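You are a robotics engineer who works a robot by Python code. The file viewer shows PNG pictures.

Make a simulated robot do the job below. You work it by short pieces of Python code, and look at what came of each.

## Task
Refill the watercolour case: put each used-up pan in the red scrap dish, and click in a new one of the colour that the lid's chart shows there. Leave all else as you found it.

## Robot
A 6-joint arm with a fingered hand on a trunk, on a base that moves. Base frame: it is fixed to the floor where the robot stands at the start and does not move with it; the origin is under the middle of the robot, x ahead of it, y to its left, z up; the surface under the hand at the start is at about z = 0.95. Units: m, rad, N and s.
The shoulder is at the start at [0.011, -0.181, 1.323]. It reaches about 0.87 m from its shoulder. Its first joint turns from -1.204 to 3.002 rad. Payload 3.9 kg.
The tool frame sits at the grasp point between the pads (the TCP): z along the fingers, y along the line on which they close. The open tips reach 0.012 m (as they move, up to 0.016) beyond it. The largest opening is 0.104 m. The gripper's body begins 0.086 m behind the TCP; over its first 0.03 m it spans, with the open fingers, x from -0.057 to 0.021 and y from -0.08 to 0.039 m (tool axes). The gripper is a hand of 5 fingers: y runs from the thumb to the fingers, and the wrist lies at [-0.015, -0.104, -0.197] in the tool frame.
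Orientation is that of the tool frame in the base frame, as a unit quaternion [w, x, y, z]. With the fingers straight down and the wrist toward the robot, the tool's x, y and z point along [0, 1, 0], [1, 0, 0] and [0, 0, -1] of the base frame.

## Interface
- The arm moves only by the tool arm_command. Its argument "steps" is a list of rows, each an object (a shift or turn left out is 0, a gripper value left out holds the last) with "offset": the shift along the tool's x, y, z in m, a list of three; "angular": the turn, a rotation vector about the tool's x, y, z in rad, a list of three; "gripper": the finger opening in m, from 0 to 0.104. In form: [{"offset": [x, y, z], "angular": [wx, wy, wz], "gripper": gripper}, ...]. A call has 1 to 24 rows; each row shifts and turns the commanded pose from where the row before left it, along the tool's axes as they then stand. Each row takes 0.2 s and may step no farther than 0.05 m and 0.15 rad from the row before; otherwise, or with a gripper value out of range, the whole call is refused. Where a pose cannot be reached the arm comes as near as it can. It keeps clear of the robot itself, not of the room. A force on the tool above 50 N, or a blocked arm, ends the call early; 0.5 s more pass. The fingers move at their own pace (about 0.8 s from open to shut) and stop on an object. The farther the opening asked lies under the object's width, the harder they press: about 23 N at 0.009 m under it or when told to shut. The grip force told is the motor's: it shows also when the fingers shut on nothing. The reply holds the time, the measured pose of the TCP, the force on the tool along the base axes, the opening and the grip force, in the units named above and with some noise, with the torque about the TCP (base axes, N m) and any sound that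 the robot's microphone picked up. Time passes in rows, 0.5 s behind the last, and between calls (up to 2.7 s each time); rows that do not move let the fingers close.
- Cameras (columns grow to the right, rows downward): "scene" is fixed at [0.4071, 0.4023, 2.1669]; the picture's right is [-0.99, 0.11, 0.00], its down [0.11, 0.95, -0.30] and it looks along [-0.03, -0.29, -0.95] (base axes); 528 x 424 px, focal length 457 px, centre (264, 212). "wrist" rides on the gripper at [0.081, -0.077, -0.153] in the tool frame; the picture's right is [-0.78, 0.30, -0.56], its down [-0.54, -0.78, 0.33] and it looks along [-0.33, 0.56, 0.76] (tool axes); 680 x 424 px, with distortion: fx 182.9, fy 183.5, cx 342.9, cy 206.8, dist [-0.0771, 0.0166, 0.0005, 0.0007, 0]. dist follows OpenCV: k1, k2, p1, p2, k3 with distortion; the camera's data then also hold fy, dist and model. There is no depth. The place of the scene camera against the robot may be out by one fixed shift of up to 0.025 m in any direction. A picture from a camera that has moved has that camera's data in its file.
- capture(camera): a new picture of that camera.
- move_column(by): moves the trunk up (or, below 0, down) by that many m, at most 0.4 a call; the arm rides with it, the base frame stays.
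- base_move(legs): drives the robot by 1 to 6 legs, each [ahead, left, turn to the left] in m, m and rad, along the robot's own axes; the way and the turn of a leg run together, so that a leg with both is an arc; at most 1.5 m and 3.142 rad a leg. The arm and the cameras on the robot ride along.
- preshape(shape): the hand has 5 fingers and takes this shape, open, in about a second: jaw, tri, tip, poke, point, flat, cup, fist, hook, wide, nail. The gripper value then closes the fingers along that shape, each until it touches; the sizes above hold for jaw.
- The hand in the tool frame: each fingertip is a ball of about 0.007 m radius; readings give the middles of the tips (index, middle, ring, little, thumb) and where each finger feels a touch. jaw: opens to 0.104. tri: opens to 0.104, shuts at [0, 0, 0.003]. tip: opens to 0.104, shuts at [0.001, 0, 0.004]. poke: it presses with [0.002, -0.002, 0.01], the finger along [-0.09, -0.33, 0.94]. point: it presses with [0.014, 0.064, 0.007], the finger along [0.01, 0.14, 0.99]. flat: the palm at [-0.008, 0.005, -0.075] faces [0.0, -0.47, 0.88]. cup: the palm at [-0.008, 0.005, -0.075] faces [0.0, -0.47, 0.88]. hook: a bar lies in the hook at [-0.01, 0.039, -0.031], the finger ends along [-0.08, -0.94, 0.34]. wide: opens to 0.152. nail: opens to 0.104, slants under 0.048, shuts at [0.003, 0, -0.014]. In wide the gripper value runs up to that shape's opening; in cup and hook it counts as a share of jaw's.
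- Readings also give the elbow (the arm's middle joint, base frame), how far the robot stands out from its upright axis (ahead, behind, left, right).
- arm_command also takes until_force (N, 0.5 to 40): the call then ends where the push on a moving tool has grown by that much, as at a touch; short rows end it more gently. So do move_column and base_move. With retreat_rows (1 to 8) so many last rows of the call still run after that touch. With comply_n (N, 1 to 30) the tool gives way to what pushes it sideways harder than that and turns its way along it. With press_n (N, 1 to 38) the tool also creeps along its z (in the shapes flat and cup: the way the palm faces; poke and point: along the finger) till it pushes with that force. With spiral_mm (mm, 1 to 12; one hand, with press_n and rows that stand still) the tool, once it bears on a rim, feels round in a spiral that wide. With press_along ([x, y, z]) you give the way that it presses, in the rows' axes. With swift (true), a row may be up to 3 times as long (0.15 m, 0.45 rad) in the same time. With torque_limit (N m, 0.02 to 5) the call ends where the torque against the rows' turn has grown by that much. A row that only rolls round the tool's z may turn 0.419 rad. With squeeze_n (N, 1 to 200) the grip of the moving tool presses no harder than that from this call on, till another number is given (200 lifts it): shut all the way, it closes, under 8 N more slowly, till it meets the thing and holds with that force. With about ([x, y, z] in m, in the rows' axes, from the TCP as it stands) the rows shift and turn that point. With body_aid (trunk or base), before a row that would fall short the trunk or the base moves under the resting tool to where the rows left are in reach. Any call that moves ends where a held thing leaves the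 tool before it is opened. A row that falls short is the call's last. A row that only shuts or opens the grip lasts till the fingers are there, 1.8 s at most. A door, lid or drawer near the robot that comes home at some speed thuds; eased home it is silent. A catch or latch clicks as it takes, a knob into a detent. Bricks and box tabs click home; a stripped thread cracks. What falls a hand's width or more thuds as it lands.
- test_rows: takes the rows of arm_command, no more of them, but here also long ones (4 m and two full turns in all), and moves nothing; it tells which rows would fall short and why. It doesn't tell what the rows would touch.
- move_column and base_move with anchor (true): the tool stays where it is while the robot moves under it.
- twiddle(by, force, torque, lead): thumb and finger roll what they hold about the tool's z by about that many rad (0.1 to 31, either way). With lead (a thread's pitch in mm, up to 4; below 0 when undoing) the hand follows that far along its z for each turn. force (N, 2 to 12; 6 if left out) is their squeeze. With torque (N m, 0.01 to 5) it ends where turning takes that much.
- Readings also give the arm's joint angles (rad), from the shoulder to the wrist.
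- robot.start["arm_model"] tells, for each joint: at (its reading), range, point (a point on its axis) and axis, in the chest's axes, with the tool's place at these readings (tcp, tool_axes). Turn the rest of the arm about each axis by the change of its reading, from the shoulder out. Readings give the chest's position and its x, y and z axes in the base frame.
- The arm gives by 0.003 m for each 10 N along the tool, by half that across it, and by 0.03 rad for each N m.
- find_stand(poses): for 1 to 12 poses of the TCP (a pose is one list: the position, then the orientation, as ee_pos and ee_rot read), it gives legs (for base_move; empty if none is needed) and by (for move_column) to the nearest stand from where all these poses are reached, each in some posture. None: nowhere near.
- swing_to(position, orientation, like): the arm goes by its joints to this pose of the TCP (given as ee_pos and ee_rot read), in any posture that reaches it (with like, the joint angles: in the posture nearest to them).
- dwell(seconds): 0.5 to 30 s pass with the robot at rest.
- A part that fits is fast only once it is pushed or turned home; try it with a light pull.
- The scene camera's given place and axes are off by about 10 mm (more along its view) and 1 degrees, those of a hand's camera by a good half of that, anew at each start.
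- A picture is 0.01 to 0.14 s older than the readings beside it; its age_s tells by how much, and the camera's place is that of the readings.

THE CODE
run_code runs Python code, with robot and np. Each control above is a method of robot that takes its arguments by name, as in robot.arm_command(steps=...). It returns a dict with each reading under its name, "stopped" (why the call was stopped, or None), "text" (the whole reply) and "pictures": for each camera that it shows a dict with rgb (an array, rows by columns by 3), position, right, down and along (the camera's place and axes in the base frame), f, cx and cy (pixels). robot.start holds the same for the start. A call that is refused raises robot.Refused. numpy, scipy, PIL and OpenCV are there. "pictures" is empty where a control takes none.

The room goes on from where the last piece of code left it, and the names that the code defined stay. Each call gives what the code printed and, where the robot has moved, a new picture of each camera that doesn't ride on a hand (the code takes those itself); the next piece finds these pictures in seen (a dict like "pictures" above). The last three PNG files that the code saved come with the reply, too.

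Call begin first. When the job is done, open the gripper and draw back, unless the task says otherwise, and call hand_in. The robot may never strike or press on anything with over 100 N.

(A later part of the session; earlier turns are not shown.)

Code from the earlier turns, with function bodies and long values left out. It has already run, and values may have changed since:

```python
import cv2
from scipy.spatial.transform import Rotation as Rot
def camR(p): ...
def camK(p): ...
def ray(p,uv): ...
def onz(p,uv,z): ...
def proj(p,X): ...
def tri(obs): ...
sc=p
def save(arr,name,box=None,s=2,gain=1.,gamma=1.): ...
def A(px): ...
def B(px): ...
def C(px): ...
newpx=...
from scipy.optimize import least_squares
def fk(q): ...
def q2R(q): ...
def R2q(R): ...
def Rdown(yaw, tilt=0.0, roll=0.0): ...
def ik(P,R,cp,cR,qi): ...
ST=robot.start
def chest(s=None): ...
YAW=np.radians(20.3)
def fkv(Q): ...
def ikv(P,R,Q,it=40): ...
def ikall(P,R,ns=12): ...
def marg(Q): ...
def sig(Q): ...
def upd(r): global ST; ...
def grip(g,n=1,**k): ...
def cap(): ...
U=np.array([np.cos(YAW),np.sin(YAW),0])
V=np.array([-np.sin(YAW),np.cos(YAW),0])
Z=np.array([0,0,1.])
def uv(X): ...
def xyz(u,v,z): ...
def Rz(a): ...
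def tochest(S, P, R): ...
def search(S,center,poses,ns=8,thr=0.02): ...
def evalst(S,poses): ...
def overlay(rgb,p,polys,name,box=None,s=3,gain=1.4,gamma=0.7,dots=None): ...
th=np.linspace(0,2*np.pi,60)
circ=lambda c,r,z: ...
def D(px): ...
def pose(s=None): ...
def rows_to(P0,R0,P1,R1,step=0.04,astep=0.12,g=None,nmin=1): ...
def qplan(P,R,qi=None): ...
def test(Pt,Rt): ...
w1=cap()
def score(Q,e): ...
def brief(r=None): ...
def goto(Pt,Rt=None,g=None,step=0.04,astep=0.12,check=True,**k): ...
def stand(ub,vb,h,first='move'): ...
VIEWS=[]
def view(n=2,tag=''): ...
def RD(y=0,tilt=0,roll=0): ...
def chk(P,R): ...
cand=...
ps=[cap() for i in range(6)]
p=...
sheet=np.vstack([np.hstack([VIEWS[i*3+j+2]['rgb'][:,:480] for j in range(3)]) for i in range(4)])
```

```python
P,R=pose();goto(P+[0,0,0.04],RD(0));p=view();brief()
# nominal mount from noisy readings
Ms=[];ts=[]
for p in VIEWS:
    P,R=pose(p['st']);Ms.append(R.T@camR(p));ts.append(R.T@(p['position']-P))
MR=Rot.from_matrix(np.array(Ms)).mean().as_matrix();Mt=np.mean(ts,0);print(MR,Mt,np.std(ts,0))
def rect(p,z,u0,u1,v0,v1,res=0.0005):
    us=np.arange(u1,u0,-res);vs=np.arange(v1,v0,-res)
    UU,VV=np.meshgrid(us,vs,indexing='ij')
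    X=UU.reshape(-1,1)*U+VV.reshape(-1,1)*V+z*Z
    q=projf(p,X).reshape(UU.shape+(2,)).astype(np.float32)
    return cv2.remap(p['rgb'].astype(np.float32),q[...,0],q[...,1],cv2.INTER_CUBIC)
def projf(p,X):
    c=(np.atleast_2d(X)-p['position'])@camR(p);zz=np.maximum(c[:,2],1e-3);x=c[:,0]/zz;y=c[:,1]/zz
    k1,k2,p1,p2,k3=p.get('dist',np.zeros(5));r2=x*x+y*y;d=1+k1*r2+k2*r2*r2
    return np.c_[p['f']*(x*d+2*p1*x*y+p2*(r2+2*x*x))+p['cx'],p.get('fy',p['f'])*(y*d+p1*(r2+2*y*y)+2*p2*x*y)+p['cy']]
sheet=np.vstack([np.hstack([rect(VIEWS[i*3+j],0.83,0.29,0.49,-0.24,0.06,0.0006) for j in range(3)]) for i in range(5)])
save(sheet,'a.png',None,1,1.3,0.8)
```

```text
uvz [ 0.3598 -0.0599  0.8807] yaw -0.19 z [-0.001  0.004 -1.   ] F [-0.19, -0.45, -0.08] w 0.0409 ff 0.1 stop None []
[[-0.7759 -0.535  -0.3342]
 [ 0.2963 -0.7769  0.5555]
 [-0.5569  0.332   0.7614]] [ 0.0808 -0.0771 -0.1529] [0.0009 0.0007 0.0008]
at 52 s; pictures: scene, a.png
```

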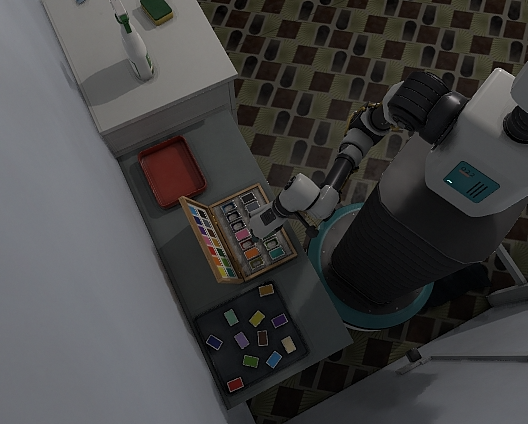

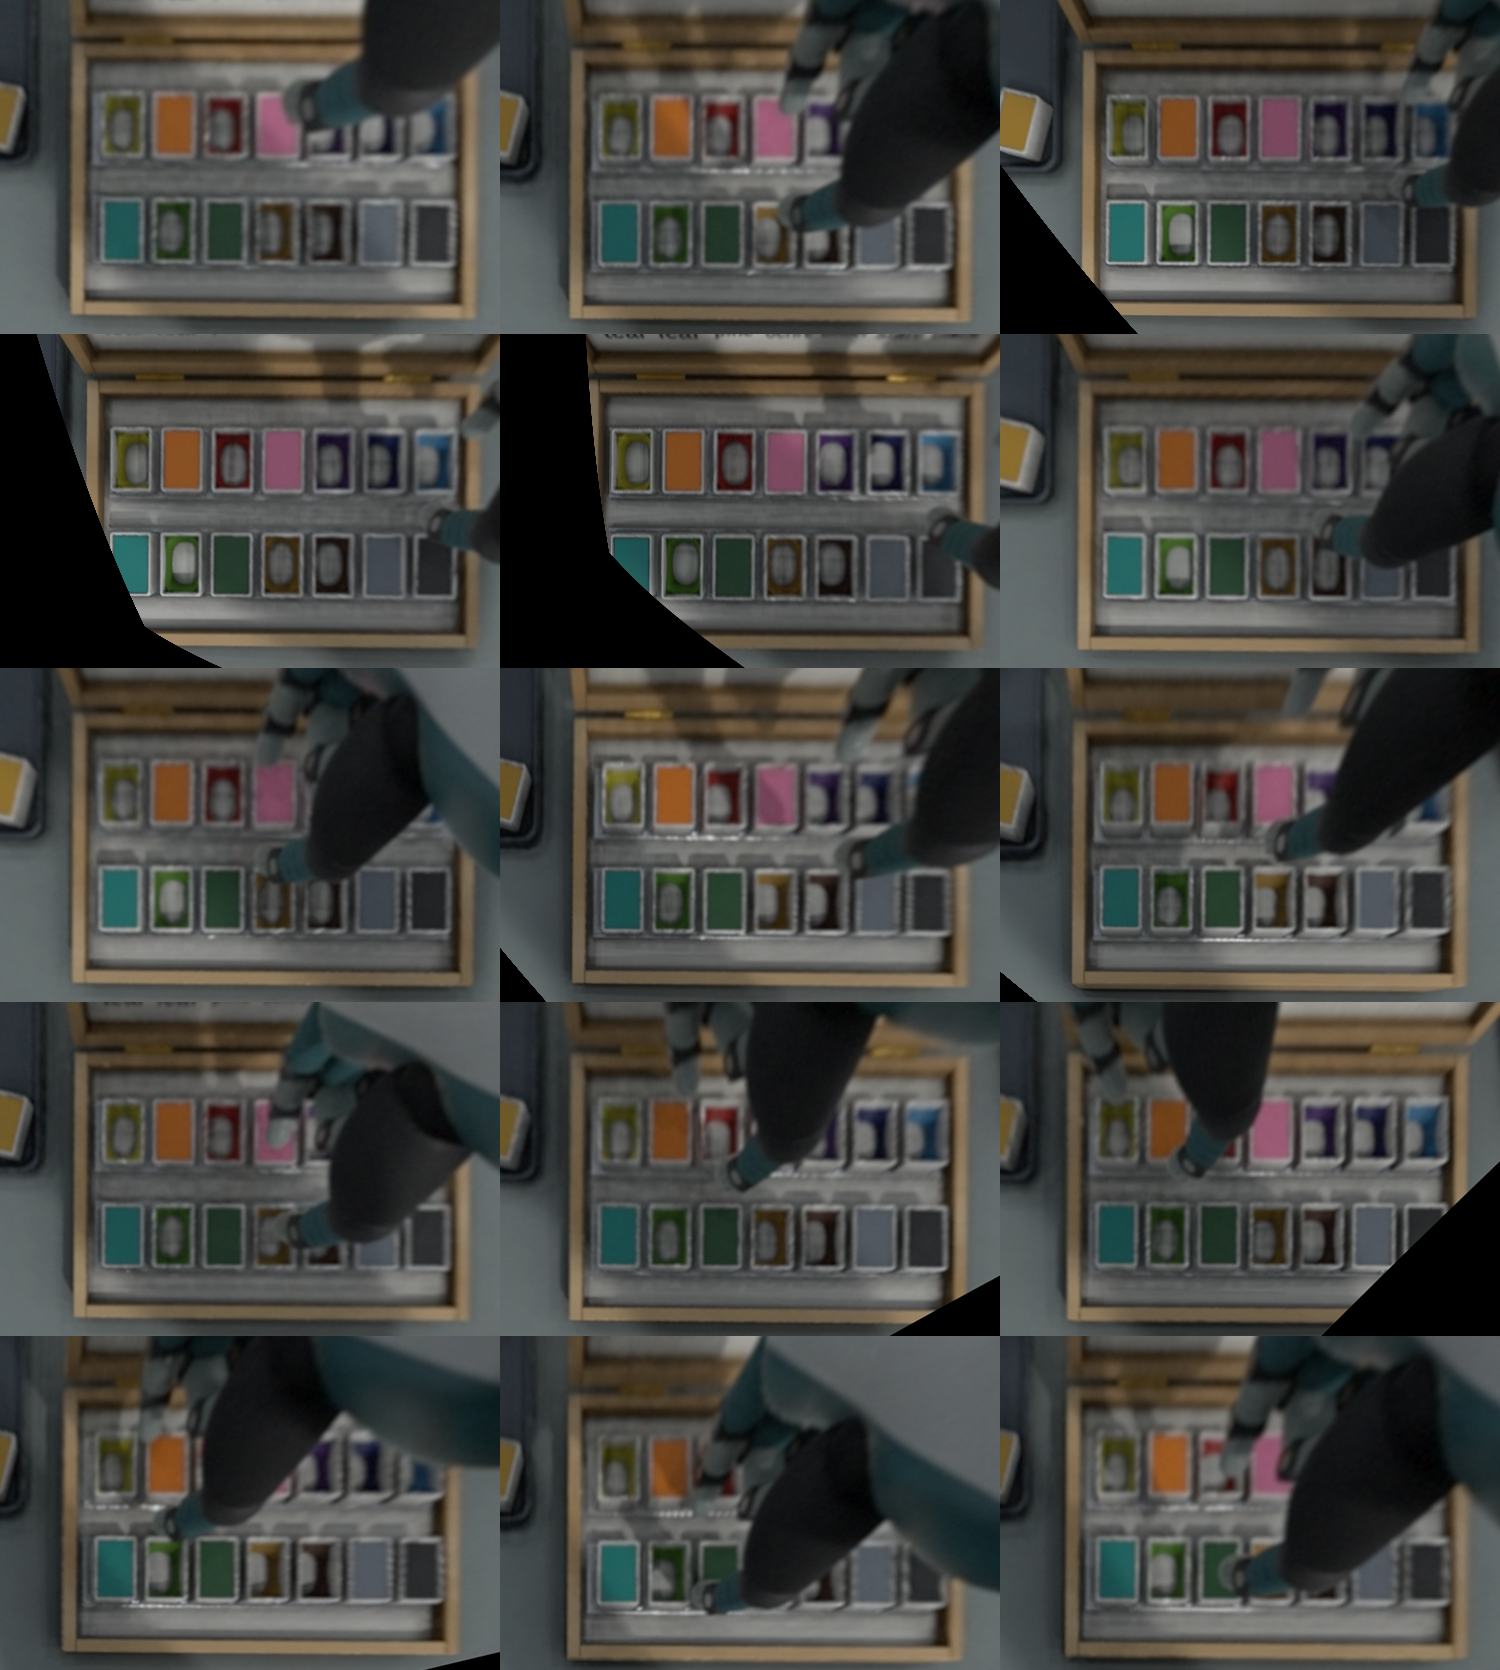

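```python
lem,_=tri([(VIEWS[5],(230,89)),(VIEWS[6],(323,89))]);sky,e1=tri([(VIEWS[5],(403,125)),(VIEWS[6],(460,166)),(VIEWS[2],(428,146)),(VIEWS[3],(382,108))])
tea,e2=tri([(VIEWS[5],(237,147)),(VIEWS[6],(308,142)),(VIEWS[2],(237,68)),(VIEWS[3],(123,76))]);print(uv(lem),uv(sky),uv(tea),e1,e2)
HM=np.zeros((424,680),np.uint8);cv2.fillPoly(HM,[np.array([(316,250),(316,282),(360,294),(405,278),(443,330),(448,360),(508,424),(680,424),(680,255),(520,235),(440,190),(400,168),(380,172),(335,212),(336,232)])],1)
def toolpose(p):
    R=camR(p)@MR.T;u_,_,vt=np.linalg.svd(R);R=u_@vt
    return np.array(p['position'])-R@Mt,R
CAL=np.zeros(6)
def fix(p,c=None):
    c=CAL if c is None else c
    P,R=toolpose(p);Rc=R@Rot.from_rotvec(c[3:]).as_matrix()@MR
    q=dict(p);q['position']=P+R@(Mt+c[:3]);q['right'],q['down'],q['along']=Rc.T
    return q
def patch(p,X,e1,e2,h1,h2,res=0.0004,mask=HM):
    a=np.arange(-h1,h1+1e-9,res);b=np.arange(-h2,h2+1e-9,res);AA,BB=np.meshgrid(a,b,indexing='ij')
    G=X+AA.reshape(-1,1)*e1+BB.reshape(-1,1)*e2
    q=projf(p,G).reshape(AA.shape+(2,)).astype(np.float32)
    im=cv2.remap(p['rgb'].astype(np.float32),q[...,0],q[...,1],cv2.INTER_LINEAR)
    bad=cv2.remap(mask,q[...,0],q[...,1],cv2.INTER_NEAREST,borderValue=1)>0
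    bad|=(((G-p['position'])@p['along'])<0.02).reshape(AA.shape)
    return im,bad,AA,BB
from scipy import ndimage as ndi
def blob(p,X,e1,e2,h1,h2,mask=HM):
    im,bad,AA,BB=patch(p,X,e1,e2,h1,h2,mask=mask)
    ch=im/np.maximum(im.sum(2,keepdims=True),1)-1/3
    cen=(abs(AA)<0.004)&(abs(BB)<0.004)
    if bad[cen].any(): return None
    d=np.median(ch[cen],0);n=np.linalg.norm(d)
    if n<0.035: return None
    s=ch@d/n**2;o=np.linalg.norm(ch-s[...,None]*d,axis=2)/n
    m=(s>0.5)&(o<0.5);m=ndi.binary_opening(m,iterations=2)
    lab,_=ndi.label(m);l=lab[lab.shape[0]//2,lab.shape[1]//2]
    if l==0: return None
    m=ndi.binary_fill_holes(lab==l)
    md=ndi.binary_dilation(m,iterations=2)
    if (md&bad).any() or md[0].any() or md[-1].any() or md[:,0].any() or md[:,-1].any(): return None
    a,b=AA[m],BB[m];cv=np.cov(a,b);w,ev=np.linalg.eigh(cv)
    return X+a.mean()*e1+b.mean()*e2,np.sqrt(12*w[::-1]),np.arctan2(ev[1,1],ev[0,1]),m.sum()*0.0004**2
ev_=(sky-lem)/6;eu_=lem-tea
PATCH={}
e1_=eu_/np.linalg.norm(eu_)
for j in range(7):
    PATCH['ct%d'%j]=[lem+j*ev_,e1_,V,0.03,0.019]
    if j<5: PATCH['cb%d'%j]=[tea+j*ev_,e1_,V,0.03,0.019]
def slot0(r,j): return xyz(0.414 if r=='b' else 0.350,-0.013-0.031*j,0.83)
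for r_,j in (('b',1),('b',3),('f',0),('f',2)): PATCH[r_+str(j)]=[slot0(r_,j),U,V,0.028,0.019]
for k,q in newpx.items():
    if k in('beige','lav','brown'): continue
    PATCH[k]=[onz(sc,B(q),0.82),U,V,0.034,0.034]
for it in range(3):
    OB=[]
    for k,a in PATCH.items():
        o=[(i,blob(fix(p),*a)) for i,p in enumerate(VIEWS)];o=[(i,b) for i,b in o if b]
        if len(o)<3: continue
        ms=np.median([b[1] for i,b in o],0)
        o=[(i,b) for i,b in o if abs(b[1]-ms).max()<0.0025]
        if len(o)<3: continue
        for i,b in o: OB.append((k,i,projf(fix(VIEWS[i]),b[0])[0]))
    keys=sorted({k for k,_,_ in OB});ki=np.array([keys.index(k) for k,_,_ in OB]);vi=np.array([i for _,i,_ in OB]);px=np.array([q for _,_,q in OB])
    def res(x):
        X=x[6:].reshape(-1,3);o=np.zeros((len(OB),2))
        for i in set(vi):
            m=vi==i;o[m]=projf(fix(VIEWS[i],x[:6]),X[ki[m]])-px[m]
        return o.ravel()
    r=least_squares(res,np.r_[CAL,np.ravel([PATCH[k][0] for k in keys])],loss='soft_l1',f_scale=0.3,x_scale=0.001)
    CAL=r.x[:6]
    for k,X in zip(keys,r.x[6:].reshape(-1,3)): PATCH[k][0]=X
    print(len(OB),CAL,np.sqrt(np.mean(r.fun**2)),np.median(abs(r.fun)))
print(np.sqrt(np.diag(np.linalg.inv(r.jac.T@r.jac)))[:6]*0.25)
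for k in keys: print(k,uv(PATCH[k][0]),(ki==keys.index(k)).sum())
for i in sorted(set(vi)): print(i,r.fun.reshape(-1,2)[vi==i].mean(0).round(2),(vi==i).sum(),end=' | ')
```

```text
[ 0.5183 -0.0117  0.9307] [ 0.5156 -0.2044  0.9293] [ 0.5127 -0.0075  0.8563] [0.0027326239468131596, 0.007185161143223322, 0.008520220202374465, 0.0025072077468594766] [0.0004169233065700206, 0.0007815523354735126, 0.000246461294636958, 0.0005872123994676824]
107 [ 0.0011 -0.0045 -0.0074  0.0029  0.0017  0.0108] 0.5107243258850167 0.25928163586955577
123 [ 0.0013 -0.0046 -0.0075  0.0028  0.0008  0.0104] 0.5160322377881612 0.25334368169049526
122 [ 0.0013 -0.0045 -0.0074  0.0029  0.0006  0.0105] 0.518464827258878 0.2487400713182666
[0.0003 0.0004 0.0004 0.002  0.0012 0.0013]
b1 [ 0.4126 -0.0439  0.8298] 11
b3 [ 0.4115 -0.1073  0.8303] 5
cb0 [ 0.4941 -0.0135  0.8739] 9
cb1 [ 0.4936 -0.0452  0.8739] 8
cb2 [ 0.4931 -0.077   0.8741] 8
ct0 [ 0.5147 -0.0137  0.9351] 9
ct1 [ 0.5141 -0.0456  0.9353] 9
ct2 [ 0.5131 -0.0772  0.9357] 9
ct3 [ 0.512  -0.109   0.9359] 9
ct4 [ 0.5108 -0.1403  0.9363] 8
ct5 [ 0.5102 -0.1717  0.9366] 8
ct6 [ 0.5092 -0.203   0.9369] 5
f0 [ 0.3472 -0.0111  0.8302] 13
f2 [ 0.3462 -0.0746  0.831 ] 11
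0 [-0.6  -0.93] 3 | 1 [-0.04  0.58] 12 | 2 [0.08 0.18] 12 | 3 [0.21 0.24] 7 | 4 [-0.22 -0.41] 3 | 5 [-0.05 -0.16] 14 | 6 [-0.21  0.58] 13 | 7 [-0.05  0.27] 11 | 8 [0.64 0.34] 3 | 9 [-0.07 -0.79] 13 | 10 [-0.35 -0.85] 4 | 11 [-1.2  -0.55] 2 | 12 [ 0.6  -0.13] 4 | 13 [ 0.29 -0.95] 10 | 14 [0.16 0.2 ] 11 |
at 52 s; pictures: none, as the robot has not moved
```

```python
L=[]
for i in range(8):
    r=upd(robot.dwell(seconds=0.5));p=cap();P,R=pose()
    b=blob(fix(p),*PATCH['f0']);
    L.append(np.r_[P,p['position'],p['along'],projf(fix(p),b[0])[0]])
    print(P,p['position'],p['along'],p['right'],projf(fix(p),b[0])[0],r['joint angles'],r['robot x, y, heading'])
print(np.std(L,0))
```

```text
[0.3582 0.0686 0.8807] [0.2581 0.118  1.0349] [ 0.634  -0.1209 -0.7639] [ 0.5461 -0.6293  0.5529] [281.4454 235.7713] [-0.332, 0.284, 0.0, 2.178, -0.072, -1.276, 0.586] [-0.1099, 0.0715, 0.761]
[0.3582 0.0686 0.8807] [0.2581 0.118  1.0349] [ 0.6339 -0.1209 -0.7639] [ 0.5461 -0.6293  0.5529] [281.4715 235.7206] [-0.332, 0.284, 0.0, 2.178, -0.072, -1.276, 0.586] [-0.1099, 0.0715, 0.761]
[0.3582 0.0686 0.8807] [0.2581 0.118  1.0349] [ 0.634  -0.121  -0.7639] [ 0.5461 -0.6293  0.5529] [281.4569 235.7311] [-0.332, 0.284, 0.0, 2.178, -0.072, -1.276, 0.586] [-0.1099, 0.0715, 0.761]
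[0.3582 0.0686 0.8807] [0.2581 0.118  1.0349] [ 0.6339 -0.121  -0.7639] [ 0.5461 -0.6293  0.5529] [281.4724 235.7387] [-0.332, 0.284, 0.0, 2.178, -0.072, -1.276, 0.586] [-0.1099, 0.0715, 0.761]
[0.3582 0.0686 0.8807] [0.2581 0.118  1.0349] [ 0.634  -0.121  -0.7639] [ 0.5461 -0.6293  0.5529] [281.4528 235.7133] [-0.332, 0.284, 0.0, 2.178, -0.072, -1.276, 0.586] [-0.1099, 0.0715, 0.761]
[0.3582 0.0686 0.8807] [0.2581 0.118  1.0349] [ 0.634  -0.1209 -0.7639] [ 0.5461 -0.6293  0.5529] [281.4449 235.7322] [-0.332, 0.284, 0.0, 2.178, -0.072, -1.276, 0.586] [-0.1099, 0.0715, 0.761]
[0.3582 0.0686 0.8807] [0.2581 0.118  1.0349] [ 0.6339 -0.121  -0.7639] [ 0.5461 -0.6293  0.5529] [281.4424 235.7664] [-0.332, 0.284, 0.0, 2.178, -0.072, -1.276, 0.586] [-0.1099, 0.0715, 0.761]
[0.3582 0.0686 0.8807] [0.2581 0.118  1.0349] [ 0.634  -0.121  -0.7639] [ 0.5461 -0.6293  0.5529] [281.429  235.7618] [-0.332, 0.284, 0.0, 2.178, -0.072, -1.276, 0.586] [-0.1099, 0.0715, 0.761]
[0.     0.     0.     0.     0.     0.     0.     0.     0.     0.0139 0.0205]
at 56 s; pictures: scene
```

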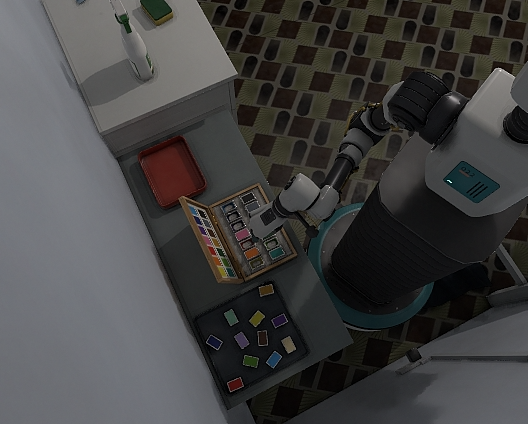

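```python
def meanpose(ps):
    return np.mean([a for a,b in ps],0),Rot.from_matrix(np.array([b for a,b in ps])).mean().as_matrix()
def fkpose(st):
    cp,cR=chest(st);a,b,_,_=fkv(np.array([st['joint angles']]));u_,_,vt=np.linalg.svd(cR);cR=u_@vt
    return cR@a[0]+cp,cR@b[0]
def camfrom(p,P,R,c=None):
    c=CAL if c is None else c
    Rc=R@Rot.from_rotvec(c[3:]).as_matrix()@MR
    q=dict(p);q['position']=P+R@(Mt+c[:3]);q['right'],q['down'],q['along']=Rc.T
    return q
srcs={'cam':[toolpose(p) for p in VIEWS],'ee':[pose(p['st']) for p in VIEWS],'fk':[fkpose(p['st']) for p in VIEWS]}
srcs['mean']=[meanpose([a,b]) for a,b in zip(srcs['cam'],srcs['ee'])]
for nm,PS in srcs.items():
    def res(x):
        X=x[6:].reshape(-1,3);o=np.zeros((len(OB),2))
        for i in set(vi):
            m=vi==i;o[m]=projf(camfrom(VIEWS[i],*PS[i],x[:6]),X[ki[m]])-px[m]
        return o.ravel()
    r=least_squares(res,np.r_[CAL,np.ravel([PATCH[k][0] for k in keys])],x_scale=0.001)
    print(nm,r.x[:6],np.sqrt(np.mean(r.fun**2)))
for a,b in (('cam','ee'),('cam','fk'),('ee','fk')):
    d=np.array([np.r_[A_[0]-B_[0],Rot.from_matrix(A_[1]@B_[1].T).as_rotvec()] for A_,B_ in zip(srcs[a],srcs[b])]);print(a,b,d.mean(0),d.std(0))
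```

```text
cam [ 0.0013 -0.0045 -0.0077  0.0022  0.0006  0.0098] 0.5088834892771112
ee [ 0.0025 -0.004  -0.0097  0.0014  0.0041  0.0052] 0.4471604566409931
fk [-0.0001 -0.0055 -0.0063 -0.0092  0.011  -0.0049] 0.45326621993925953
mean [ 0.0019 -0.0043 -0.0086  0.0018  0.0023  0.0075] 0.32202286540599057
cam ee [ 0.     -0.0001 -0.     -0.0001 -0.0004  0.    ] [0.0006 0.001  0.0007 0.0017 0.0015 0.0013]
cam fk [ 0.0033 -0.0018 -0.0027  0.0027  0.0032  0.0003] [0.0007 0.0009 0.001  0.0015 0.0008 0.001 ]
ee fk [ 0.0033 -0.0017 -0.0027  0.0027  0.0035  0.0003] [0.0008 0.0009 0.0008 0.0018 0.0017 0.001 ]
at 56 s; pictures: none, as the robot has not moved
```

```python
def mpose(p): return meanpose([toolpose(p),pose(p['st'])])
def pert(PR,d): return PR[0]+d[:3],Rot.from_rotvec(d[3:]).as_matrix()@PR[1]
SP=np.array([0.0004]*3+[0.0008]*3)
for p in VIEWS: p['PR']=mpose(p)
def cam(p): return camfrom(p,*p['PR'])
from scipy.sparse import lil_matrix
def detect(views,PATCH,mask=HM):
    OB=[]
    for k,a in PATCH.items():
        o=[(i,blob(cam(p),*a,mask=mask)) for i,p in enumerate(views)];o=[(i,b) for i,b in o if b]
        if len(o)<3: continue
        ms=np.median([b[1] for i,b in o],0)
        o=[(i,b) for i,b in o if abs(b[1]-ms).max()<0.002]
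        if len(o)<3: continue
        for i,b in o: OB.append((k,i,projf(cam(views[i]),b[0])[0]))
    return OB
def BA(views,PATCH):
    global CAL
    OB=detect(views,PATCH);keys=sorted({k for k,_,_ in OB});ki=np.array([keys.index(k) for k,_,_ in OB]);vi=np.array([i for _,i,_ in OB]);px=np.array([q for _,_,q in OB])
    M0=[mpose(p) for p in views];nv=len(views)
    def res(x):
        d=x[6:6+6*nv].reshape(-1,6);X=x[6+6*nv:].reshape(-1,3);o=np.zeros((len(OB),2))
        for i in set(vi):
            m=vi==i;o[m]=projf(camfrom(views[i],*pert(M0[i],d[i]),x[:6]),X[ki[m]])-px[m]
        return np.r_[o.ravel()/0.15,(d/SP).ravel()]
    r=least_squares(res,np.r_[CAL,np.zeros(6*nv),np.ravel([PATCH[k][0] for k in keys])],loss='soft_l1',f_scale=2,x_scale=0.001,max_nfev=15)
    CAL=r.x[:6];d=r.x[6:6+6*nv].reshape(-1,6)
    for i,p in enumerate(views): p['PR']=pert(M0[i],d[i])
    for k,X in zip(keys,r.x[6+6*nv:].reshape(-1,3)): PATCH[k][0]=X
    print(len(OB),'CAL',CAL,'+-',np.sqrt(np.diag(np.linalg.inv(r.jac.T@r.jac)))[:6],'rms px',np.sqrt(np.mean(r.fun[:2*len(OB)]**2))*.15,'d',d.std(0))
    return keys
for k in list(PATCH):
    if k in newpx:
        X=onz(cam(VIEWS[0]),np.array(dict(ochre=(442,393),mint=(522,280),yellow=(432,291),violet=(326,304),dblue=(534,214),green=(393,172),lblue=(292,176),red=(417,122))[k])/2-.25,0.82);PATCH[k][0]=X
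for it in range(2): keys=BA(VIEWS,PATCH)
for k in keys: print(k,uv(PATCH[k][0]))
save(VIEWS[8]['rgb'],'a.png',(100,170,420,410),4,1.6,0.8)
save(VIEWS[4]['rgb'],'b.png',(0,190,360,420),4,1.6,0.8)
```

```text
196 CAL [ 0.0016 -0.0043 -0.0086 -0.0001  0.0044  0.0064] +- [0.0005 0.0005 0.0008 0.0012 0.0012 0.0017] rms px 0.06930730261207398 d [0.0003 0.0003 0.0004 0.0006 0.0003 0.0006]
197 CAL [ 0.0016 -0.0043 -0.0086 -0.0002  0.0043  0.0065] +- [0.0005 0.0005 0.0008 0.0012 0.0011 0.0017] rms px 0.06850676914348851 d [0.0003 0.0003 0.0004 0.0006 0.0003 0.0006]
b1 [ 0.4138 -0.0429  0.83  ]
b3 [ 0.413  -0.1068  0.8302]
cb0 [ 0.4958 -0.0121  0.8745]
cb1 [ 0.4954 -0.0441  0.8745]
cb2 [ 0.495  -0.0761  0.8746]
ct0 [ 0.5159 -0.0125  0.9366]
ct1 [ 0.5154 -0.0445  0.9367]
ct2 [ 0.5149 -0.0764  0.9367]
ct3 [ 0.5145 -0.1084  0.9368]
ct4 [ 0.514  -0.1403  0.9368]
ct5 [ 0.5135 -0.1722  0.9369]
ct6 [ 0.5129 -0.2041  0.9369]
dblue [0.6212 0.1329 0.818 ]
f0 [ 0.3482 -0.0101  0.8302]
f2 [ 0.3472 -0.0739  0.83  ]
green [0.5542 0.2249 0.8179]
lblue [0.4948 0.2499 0.8181]
mint [0.5502 0.0932 0.8183]
ochre [0.425  0.0707 0.8181]
red [0.6181 0.2584 0.8183]
violet [0.4314 0.1641 0.8186]
yellow [0.4859 0.1299 0.8184]
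at 56 s; pictures: a.png, b.png
```

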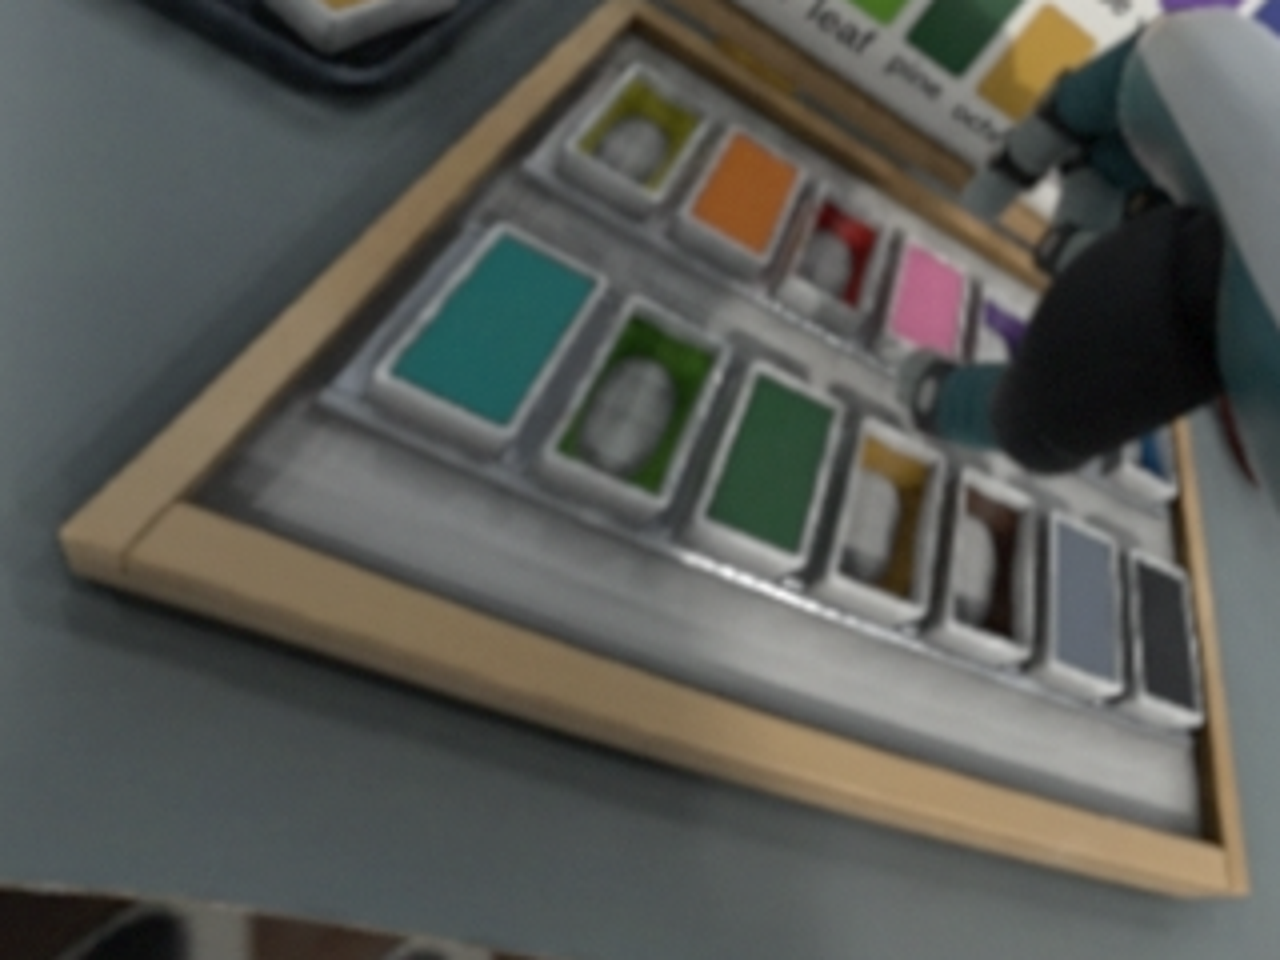

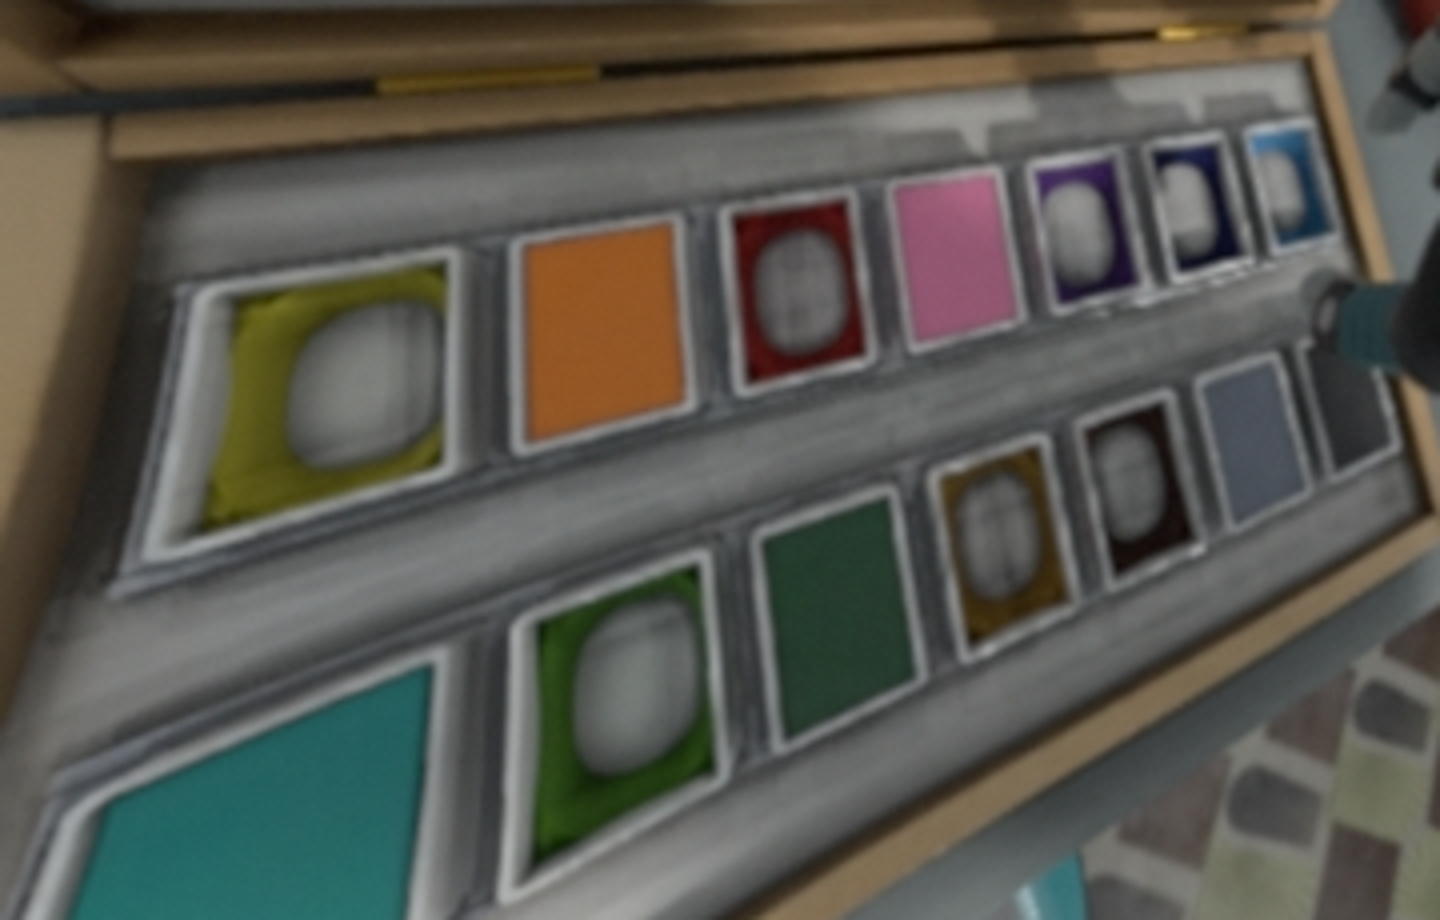

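```python
def casefit():
    global CY,CU,CV,C0
    d=(PATCH['b1'][0]-PATCH['b3'][0])+(PATCH['f0'][0]-PATCH['f2'][0])+(PATCH['ct0'][0]-PATCH['ct5'][0])
    CY=np.arctan2(-d[0],d[1]);CU=np.array([np.cos(CY),np.sin(CY),0]);CV=np.array([-np.sin(CY),np.cos(CY),0])
    C0=np.mean([PATCH[k][0]+CV*0.03195*int(k[1])-CU*(0.0661 if k[0]=='b' else 0) for k in('b1','b3','f0','f2')],0)
casefit();print(np.degrees(CY-YAW),uv(C0))
def slot(k): return C0-CV*0.03195*int(k[1])+CU*(0.0661 if k[0]=='b' else 0)
for k in('b1','b3','f0','f2'): print(k,slot(k)-PATCH[k][0])
def rectp(X,yaw,L,W,dz=0,n=6):
    a=np.array([np.cos(yaw),np.sin(yaw),0]);b=np.array([-a[1],a[0],0]);c=[X+a*L/2*i+b*W/2*j+dz*Z for i,j in((1,1),(1,-1),(-1,-1),(-1,1),(1,1))]
    return np.vstack([np.linspace(c[i],c[i+1],n,endpoint=False) for i in range(4)])
def ball(p,X,r):
    d=X-p['position'];d/=np.linalg.norm(d);a=np.cross(d,Z);a/=np.linalg.norm(a);b=np.cross(d,a)
    return X+r*np.outer(np.cos(th),a)+r*np.outer(np.sin(th),b)
p=cam(VIEWS[8]);P,R=p['PR'];ft=np.array(p['st']['fingertips'])
polys=[rectp(slot(k),CY,0.040,0.026,0.0005) for k in('f0','f2','f3','f4','b0','b1')]+[rectp(slot('f0'),CY,0.040,0.026,-0.010),ball(p,P+R@ft[0],0.007),ball(p,P+R@ft[4],0.007)]
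overlay(p['rgb'],p,polys,'a.png',(160,170,420,370),5,1.6,0.8)
p=cam(VIEWS[2]);b=blob(p,*PATCH['ochre']);print(b);yo=YAW+b[2]
overlay(p['rgb'],p,[rectp(PATCH['ochre'][0],yo,0.040,0.026,dz) for dz in(0.0005,-0.010,-0.015)],'b.png',(0,40,200,160),6,1.6,0.8)
p=cam(VIEWS[12]);P,R=p['PR'];ft=np.array(p['st']['fingertips'])
overlay(w1['rgb'],fix(w1),[ball(fix(w1),toolpose(w1)[0]+toolpose(w1)[1]@f,0.007) for f in (ft[0],ft[4])],'c.png',(300,180,420,300),7,1.3,0.8)
```

```text
-0.8292822616808939 [ 0.3482 -0.01    0.8301]
b1 [ 0.     -0.      0.0001]
b3 [-0.0001 -0.0001 -0.0001]
f0 [ 0.      0.0001 -0.0001]
f2 [0.0001 0.     0.0001]
(array([0.374 , 0.2137, 0.8181]), array([0.0352, 0.0208]), np.float64(2.8942982327119844), np.float64(0.00073712))
at 56 s; pictures: a.png, b.png, c.png
```

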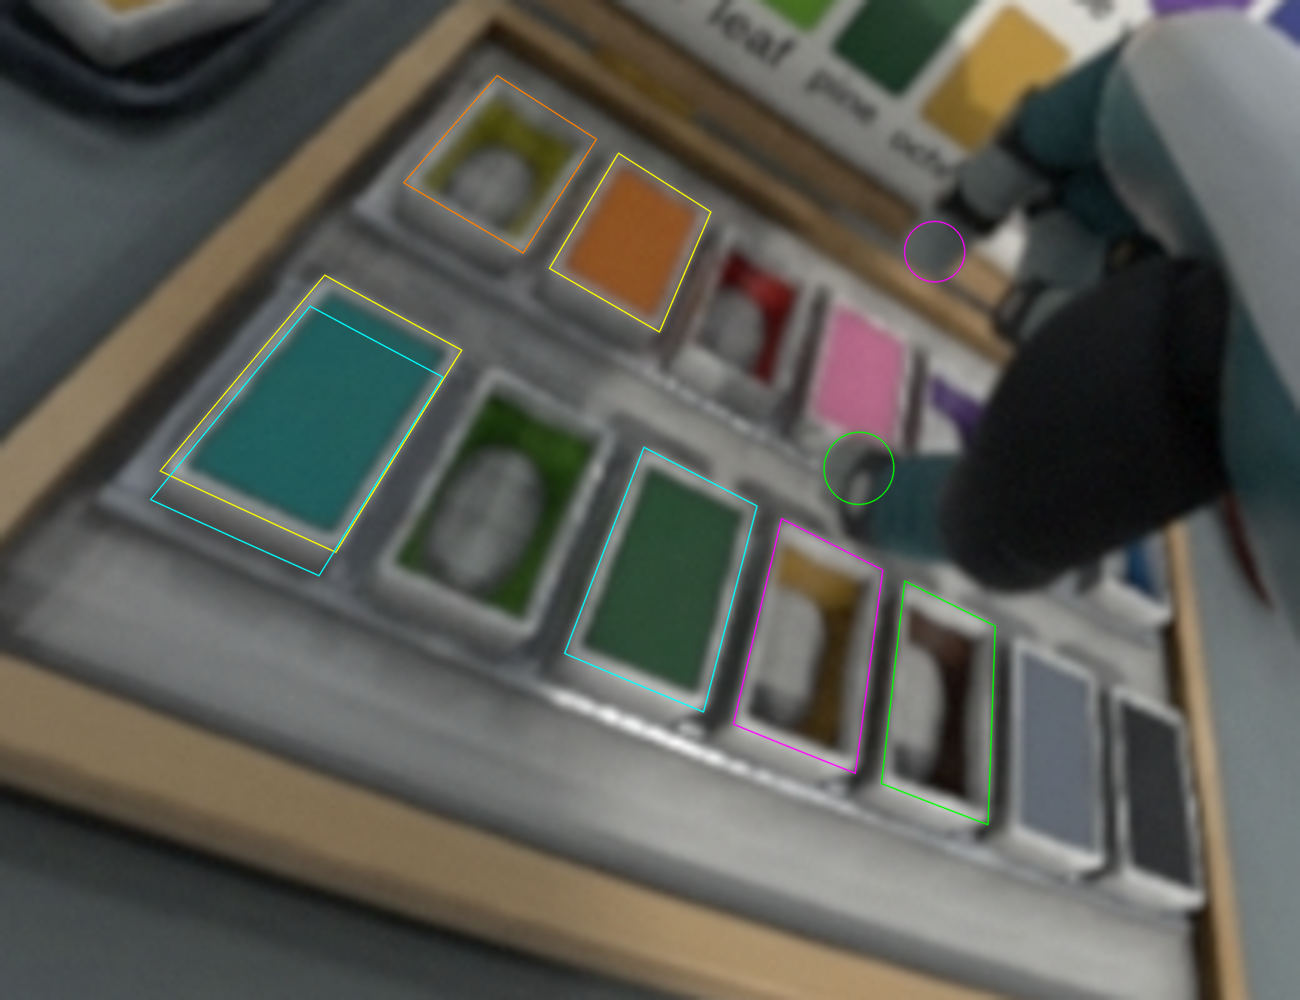

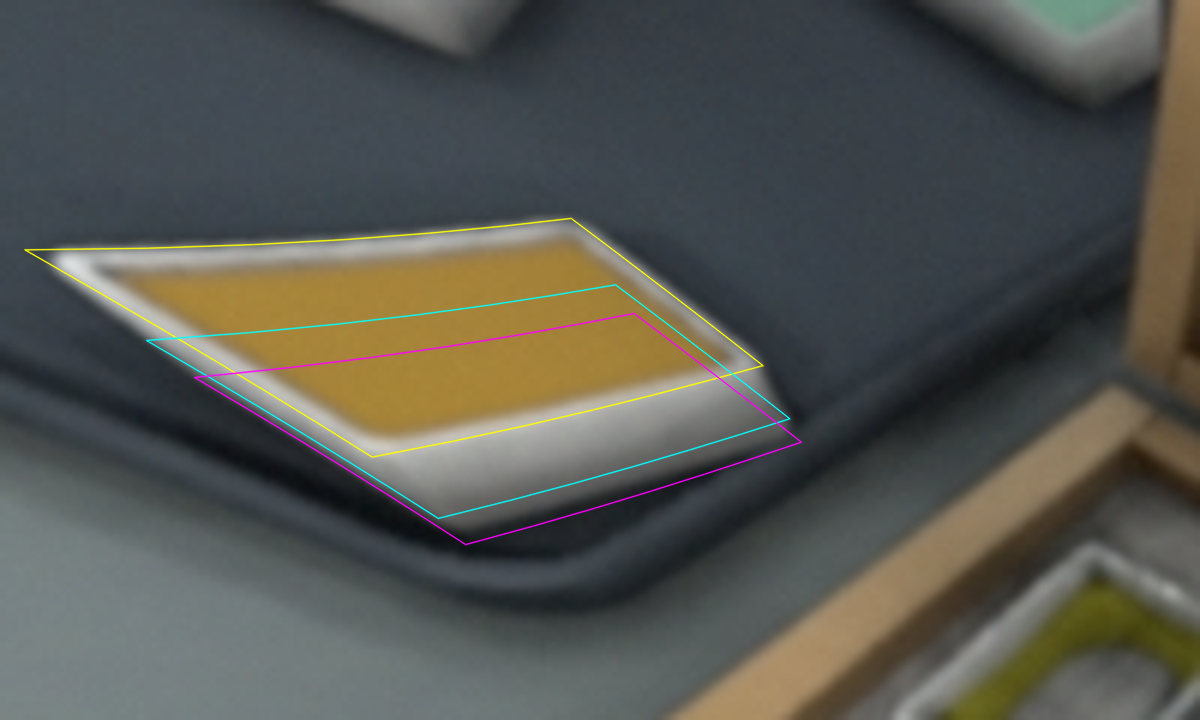

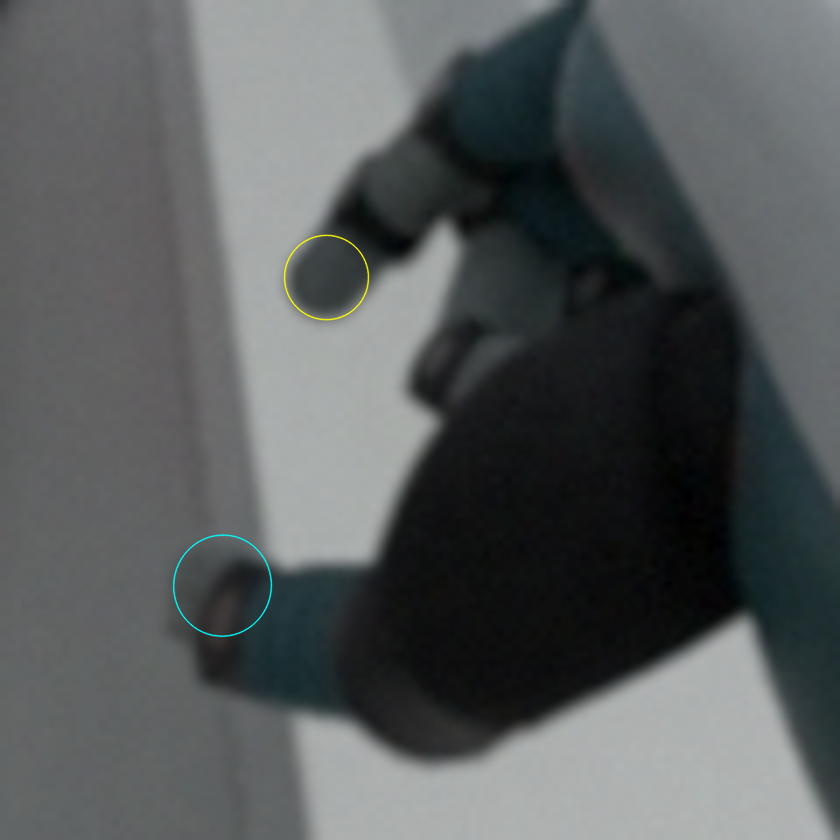

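```python
SIZE={}
for k in keys:
    o=[blob(cam(p),*PATCH[k]) for p in VIEWS];SIZE[k]=np.median([b[1] for b in o if b],0)
print({k:v.round(4).tolist() for k,v in SIZE.items()})
CASEK=[k for k in keys if k not in newpx]
def snap(n=2):
    ps=[cap() for i in range(n)]
    p=dict(ps[-1]);p['rgb']=np.mean([q['rgb'].astype(np.float32) for q in ps],0)
    p['st']={k:v for k,v in ST.items() if k!='pictures'};p['PR']=mpose(p);return p
OFF=np.zeros(6)
def locate(p,ks=None,sp=np.array([0.003,0.003,0.0006,0.001,0.001,0.004]),mask=None,verbose=True):
    ks=ks or CASEK;M=mpose(p);d=OFF.copy();mask=HM if mask is None else mask
    for it in range(2):
        c=camfrom(p,*pert(M,d));X=[];q=[];used=[]
        for k in ks:
            b=blob(c,*PATCH[k],mask=mask)
            if b and abs(b[1]-SIZE[k]).max()<0.0015: X.append(PATCH[k][0]);q.append(projf(c,b[0])[0]);used.append(k)
        if len(X)<2: print('few landmarks',used);p['PR']=pert(M,d);return p['PR']
        X=np.array(X);q=np.array(q)
        r=least_squares(lambda x:np.r_[(projf(camfrom(p,*pert(M,x)),X)-q).ravel()/0.15,(x-OFF)/sp],d,loss='soft_l1',f_scale=2,x_scale=0.001);d=r.x
    p['PR']=pert(M,d);p['d']=d
    if verbose: print(' loc',len(X),'rms %.2f'%(np.sqrt(np.mean(r.fun[:-6]**2))*.15),'d',(d*1000).round(1),'sd',(1000*np.sqrt(np.diag(np.linalg.inv(r.jac.T@r.jac)))[:3]).round(2))
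    return p['PR']
def rel(PR,Pt,Rt,g=None,step=0.04,astep=0.12,nmin=1,tail=0,**k):
    rw=rows_to(PR[0],PR[1],np.array(Pt),Rt,step,astep,g,nmin)+[{}]*tail
    r=upd(robot.arm_command(steps=rw,**k))
    if r['stopped']: print('STOPPED',r['stopped'])
    return r
def err(PR,Pt,Rt): return ((Rt.T@(Pt-PR[0]))*1000).round(2),np.degrees(Rot.from_matrix(Rt.T@PR[1]).inv().as_rotvec()).round(2)
upd(robot.preshape(shape='tri'));grip(0.048,2)
print(ST['fingertips'],ST['grip_width'])
RC=Rdown(CY);Pt=slot('f3')+0.025*Z
goto(Pt,RC)
for i in range(3):
    p=snap();PR=locate(p);print(err(PR,Pt,RC))
    if i<2: rel(PR,Pt,RC)
save(p['rgb'],'a.png',(220,140,440,340),5,1.6,0.8)
```

```text
{'b1': [0.0342, 0.0208], 'b3': [0.0355, 0.022], 'cb0': [0.045, 0.0237], 'cb1': [0.0458, 0.024], 'cb2': [0.0444, 0.0227], 'ct0': [0.0438, 0.0253], 'ct1': [0.0434, 0.0246], 'ct2': [0.0429, 0.0241], 'ct3': [0.0445, 0.0251], 'ct4': [0.0435, 0.0237], 'ct5': [0.0434, 0.023], 'ct6': [0.045, 0.0241], 'dblue': [0.0316, 0.0147], 'f0': [0.0345, 0.0207], 'f2': [0.0337, 0.02], 'green': [0.0329, 0.0185], 'lblue': [0.0333, 0.0212], 'mint': [0.0352, 0.0251], 'ochre': [0.034, 0.0203], 'red': [0.0307, 0.0177], 'violet': [0.0337, 0.02], 'yellow': [0.0344, 0.0206]}
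[[0.0085, 0.0306, 0.0032], [-0.0089, 0.0303, 0.0041], [-0.0254, -0.0072, -0.0547], [-0.0356, -0.0079, -0.062], [-0.0002, -0.0323, 0.004]] 0.0482
 loc 8 rms 0.07 d [-0.1 -0.4  0.4  0.1 -0.2 -1.1] sd [0.16 0.1  0.18]
(array([ 0.62, -0.2 ,  1.64]), array([ 0.33, -0.05,  0.1 ]))
 loc 8 rms 0.06 d [ 0.   0.7  0.5  0.2 -0.3 -1.3] sd [0.15 0.09 0.18]
(array([ 0.31,  0.18, -0.2 ]), array([-0.33,  0.21,  0.06]))
 loc 7 rms 0.07 d [ 0.7  0.   0.4 -0.  -0.3  0.2] sd [0.16 0.1  0.19]
(array([-0.24,  0.49, -0.43]), array([ 0.29, -0.06,  0.1 ]))
at 60 s; pictures: scene, a.png
```

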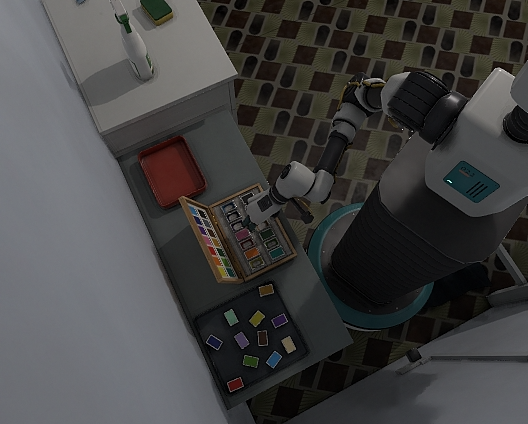

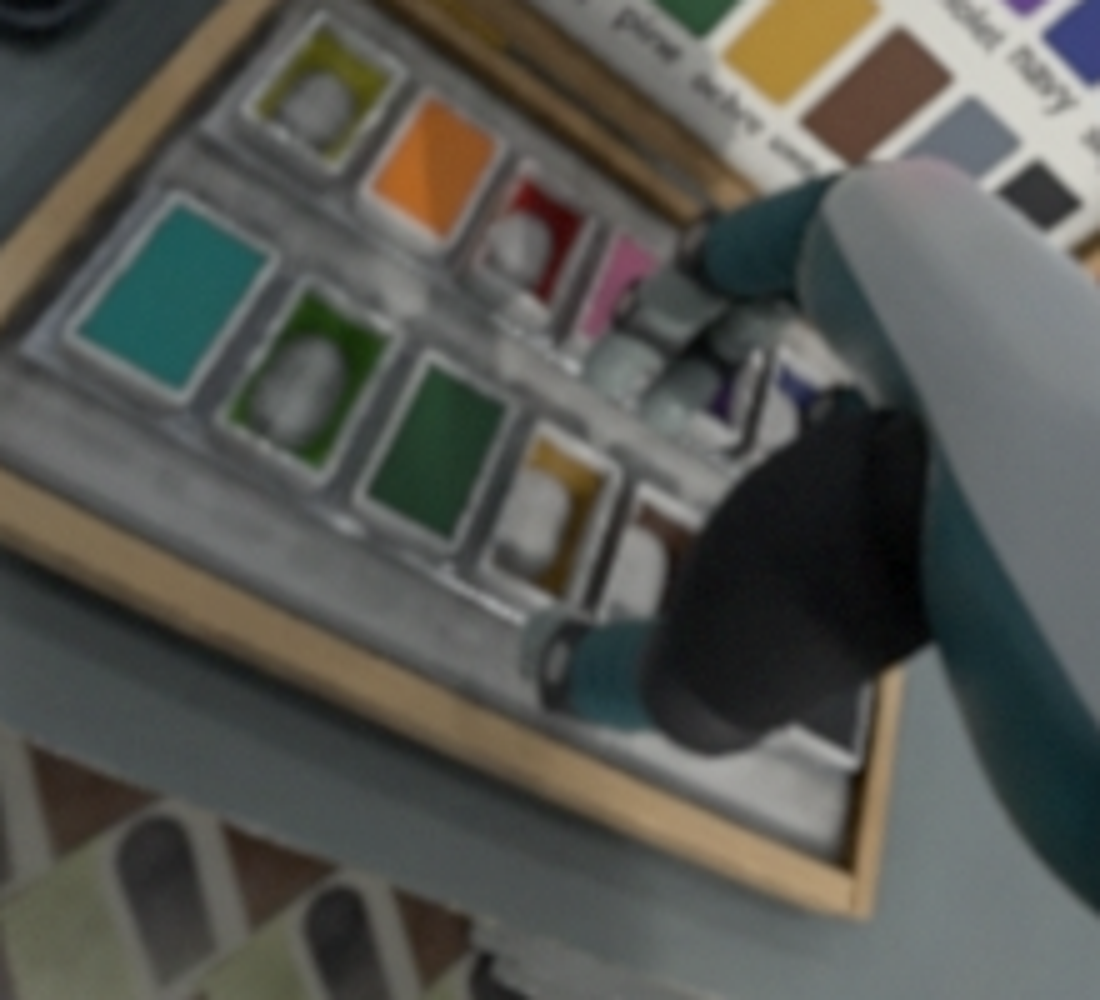

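```python
Pt=slot('f3')+0.0009*CU
r=rel(PR,Pt+0.008*Z,RC,step=0.01);brief()
p=snap();PR=locate(p);print(err(PR,Pt,RC))
r=rel(PR,Pt-0.005*Z,RC,step=0.001,until_force=2.0);brief();print(r['text'])
p=snap();PR=locate(p);print(err(PR,Pt,RC))
save(p['rgb'],'a.png',(260,160,420,320),6,1.6,0.8)
```

```text
uvz [ 0.3467 -0.106   0.8368] yaw -0.92 z [-0.003  0.001 -1.   ] F [-0.9, 0.3, -0.1] w 0.0479 ff 0.1 stop None []
 loc 4 rms 0.03 d [ 0.1  1.2 -0.3  0.  -0.  -1.7] sd [0.17 0.09 0.21]
(array([-0.53, -0.18,  7.35]), array([-0.16, -0.04, -0.24]))
STOPPED stopped in row 10: the force on the tool changed by as much as was asked; the commanded pose now lies on the row's line, as far along as the tool got
uvz [ 0.3486 -0.1048  0.8298] yaw -1.18 z [-0.001  0.002 -1.   ] F [-0.9, -0.1, 0.0] w 0.0478 ff 0.1 stop stopped in row 10: the force on the tool changed by as much as was asked; the commanded pose now lies on the row's line, as far along as the tool got ['touch: [-, [-0.0085, 0.0452, 0.0007], -, -, -]']
t: 63.7
ee_pos: [0.3633, 0.0227, 0.8298]
ee_rot: [-0.001, 0.58, 0.815, 0.0]
contact_force: [-0.9, -0.1, 0.0]
torque: [0.02, -0.02, -0.01]
grip_width: 0.0478
finger_force: 0.1
shape: tri
fingertips: [[0.0085, 0.0306, 0.0032], [-0.0089, 0.0303, 0.0041], [-0.0254, -0.0072, -0.0547], [-0.0356, -0.0079, -0.062], [-0.0002, -0.0323, 0.004]]
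touch: [-, [-0.0085, 0.0452, 0.0007], -, -, -]
joint angles: [-0.471, 0.428, 0.0, 2.056, -0.042, -1.035, 0.744]
elbow: [0.0394, -0.2323, 1.0438]
joints allow a turn about the tool's z of: [1.745, -2.443]
trunk travel left (down, up): [-0.424, 0.033]
robot x, y, heading: [-0.1099, 0.0715, 0.761]
stands out: [0.369, 0.317, 0.293, 0.425]
chest position: [-0.1275, 0.043, 1.3208]
chest axes: [[0.7237, 0.6901, -0.0028], [-0.6901, 0.7237, 0.0028], [0.004, -0.0001, 1.0]]
stopped in row 10: the force on the tool changed by as much as was asked; the commanded pose now lies on the row's line, as far along as the tool got
 loc 4 rms 0.04 d [-0.3 -0.6  0.5  0.1 -0.3  0. ] sd [0.17 0.09 0.2 ]
(array([-0.33, -0.75,  0.83]), array([-0.03, -0.09, -0.26]))
at 64 s; pictures: scene, a.png
```

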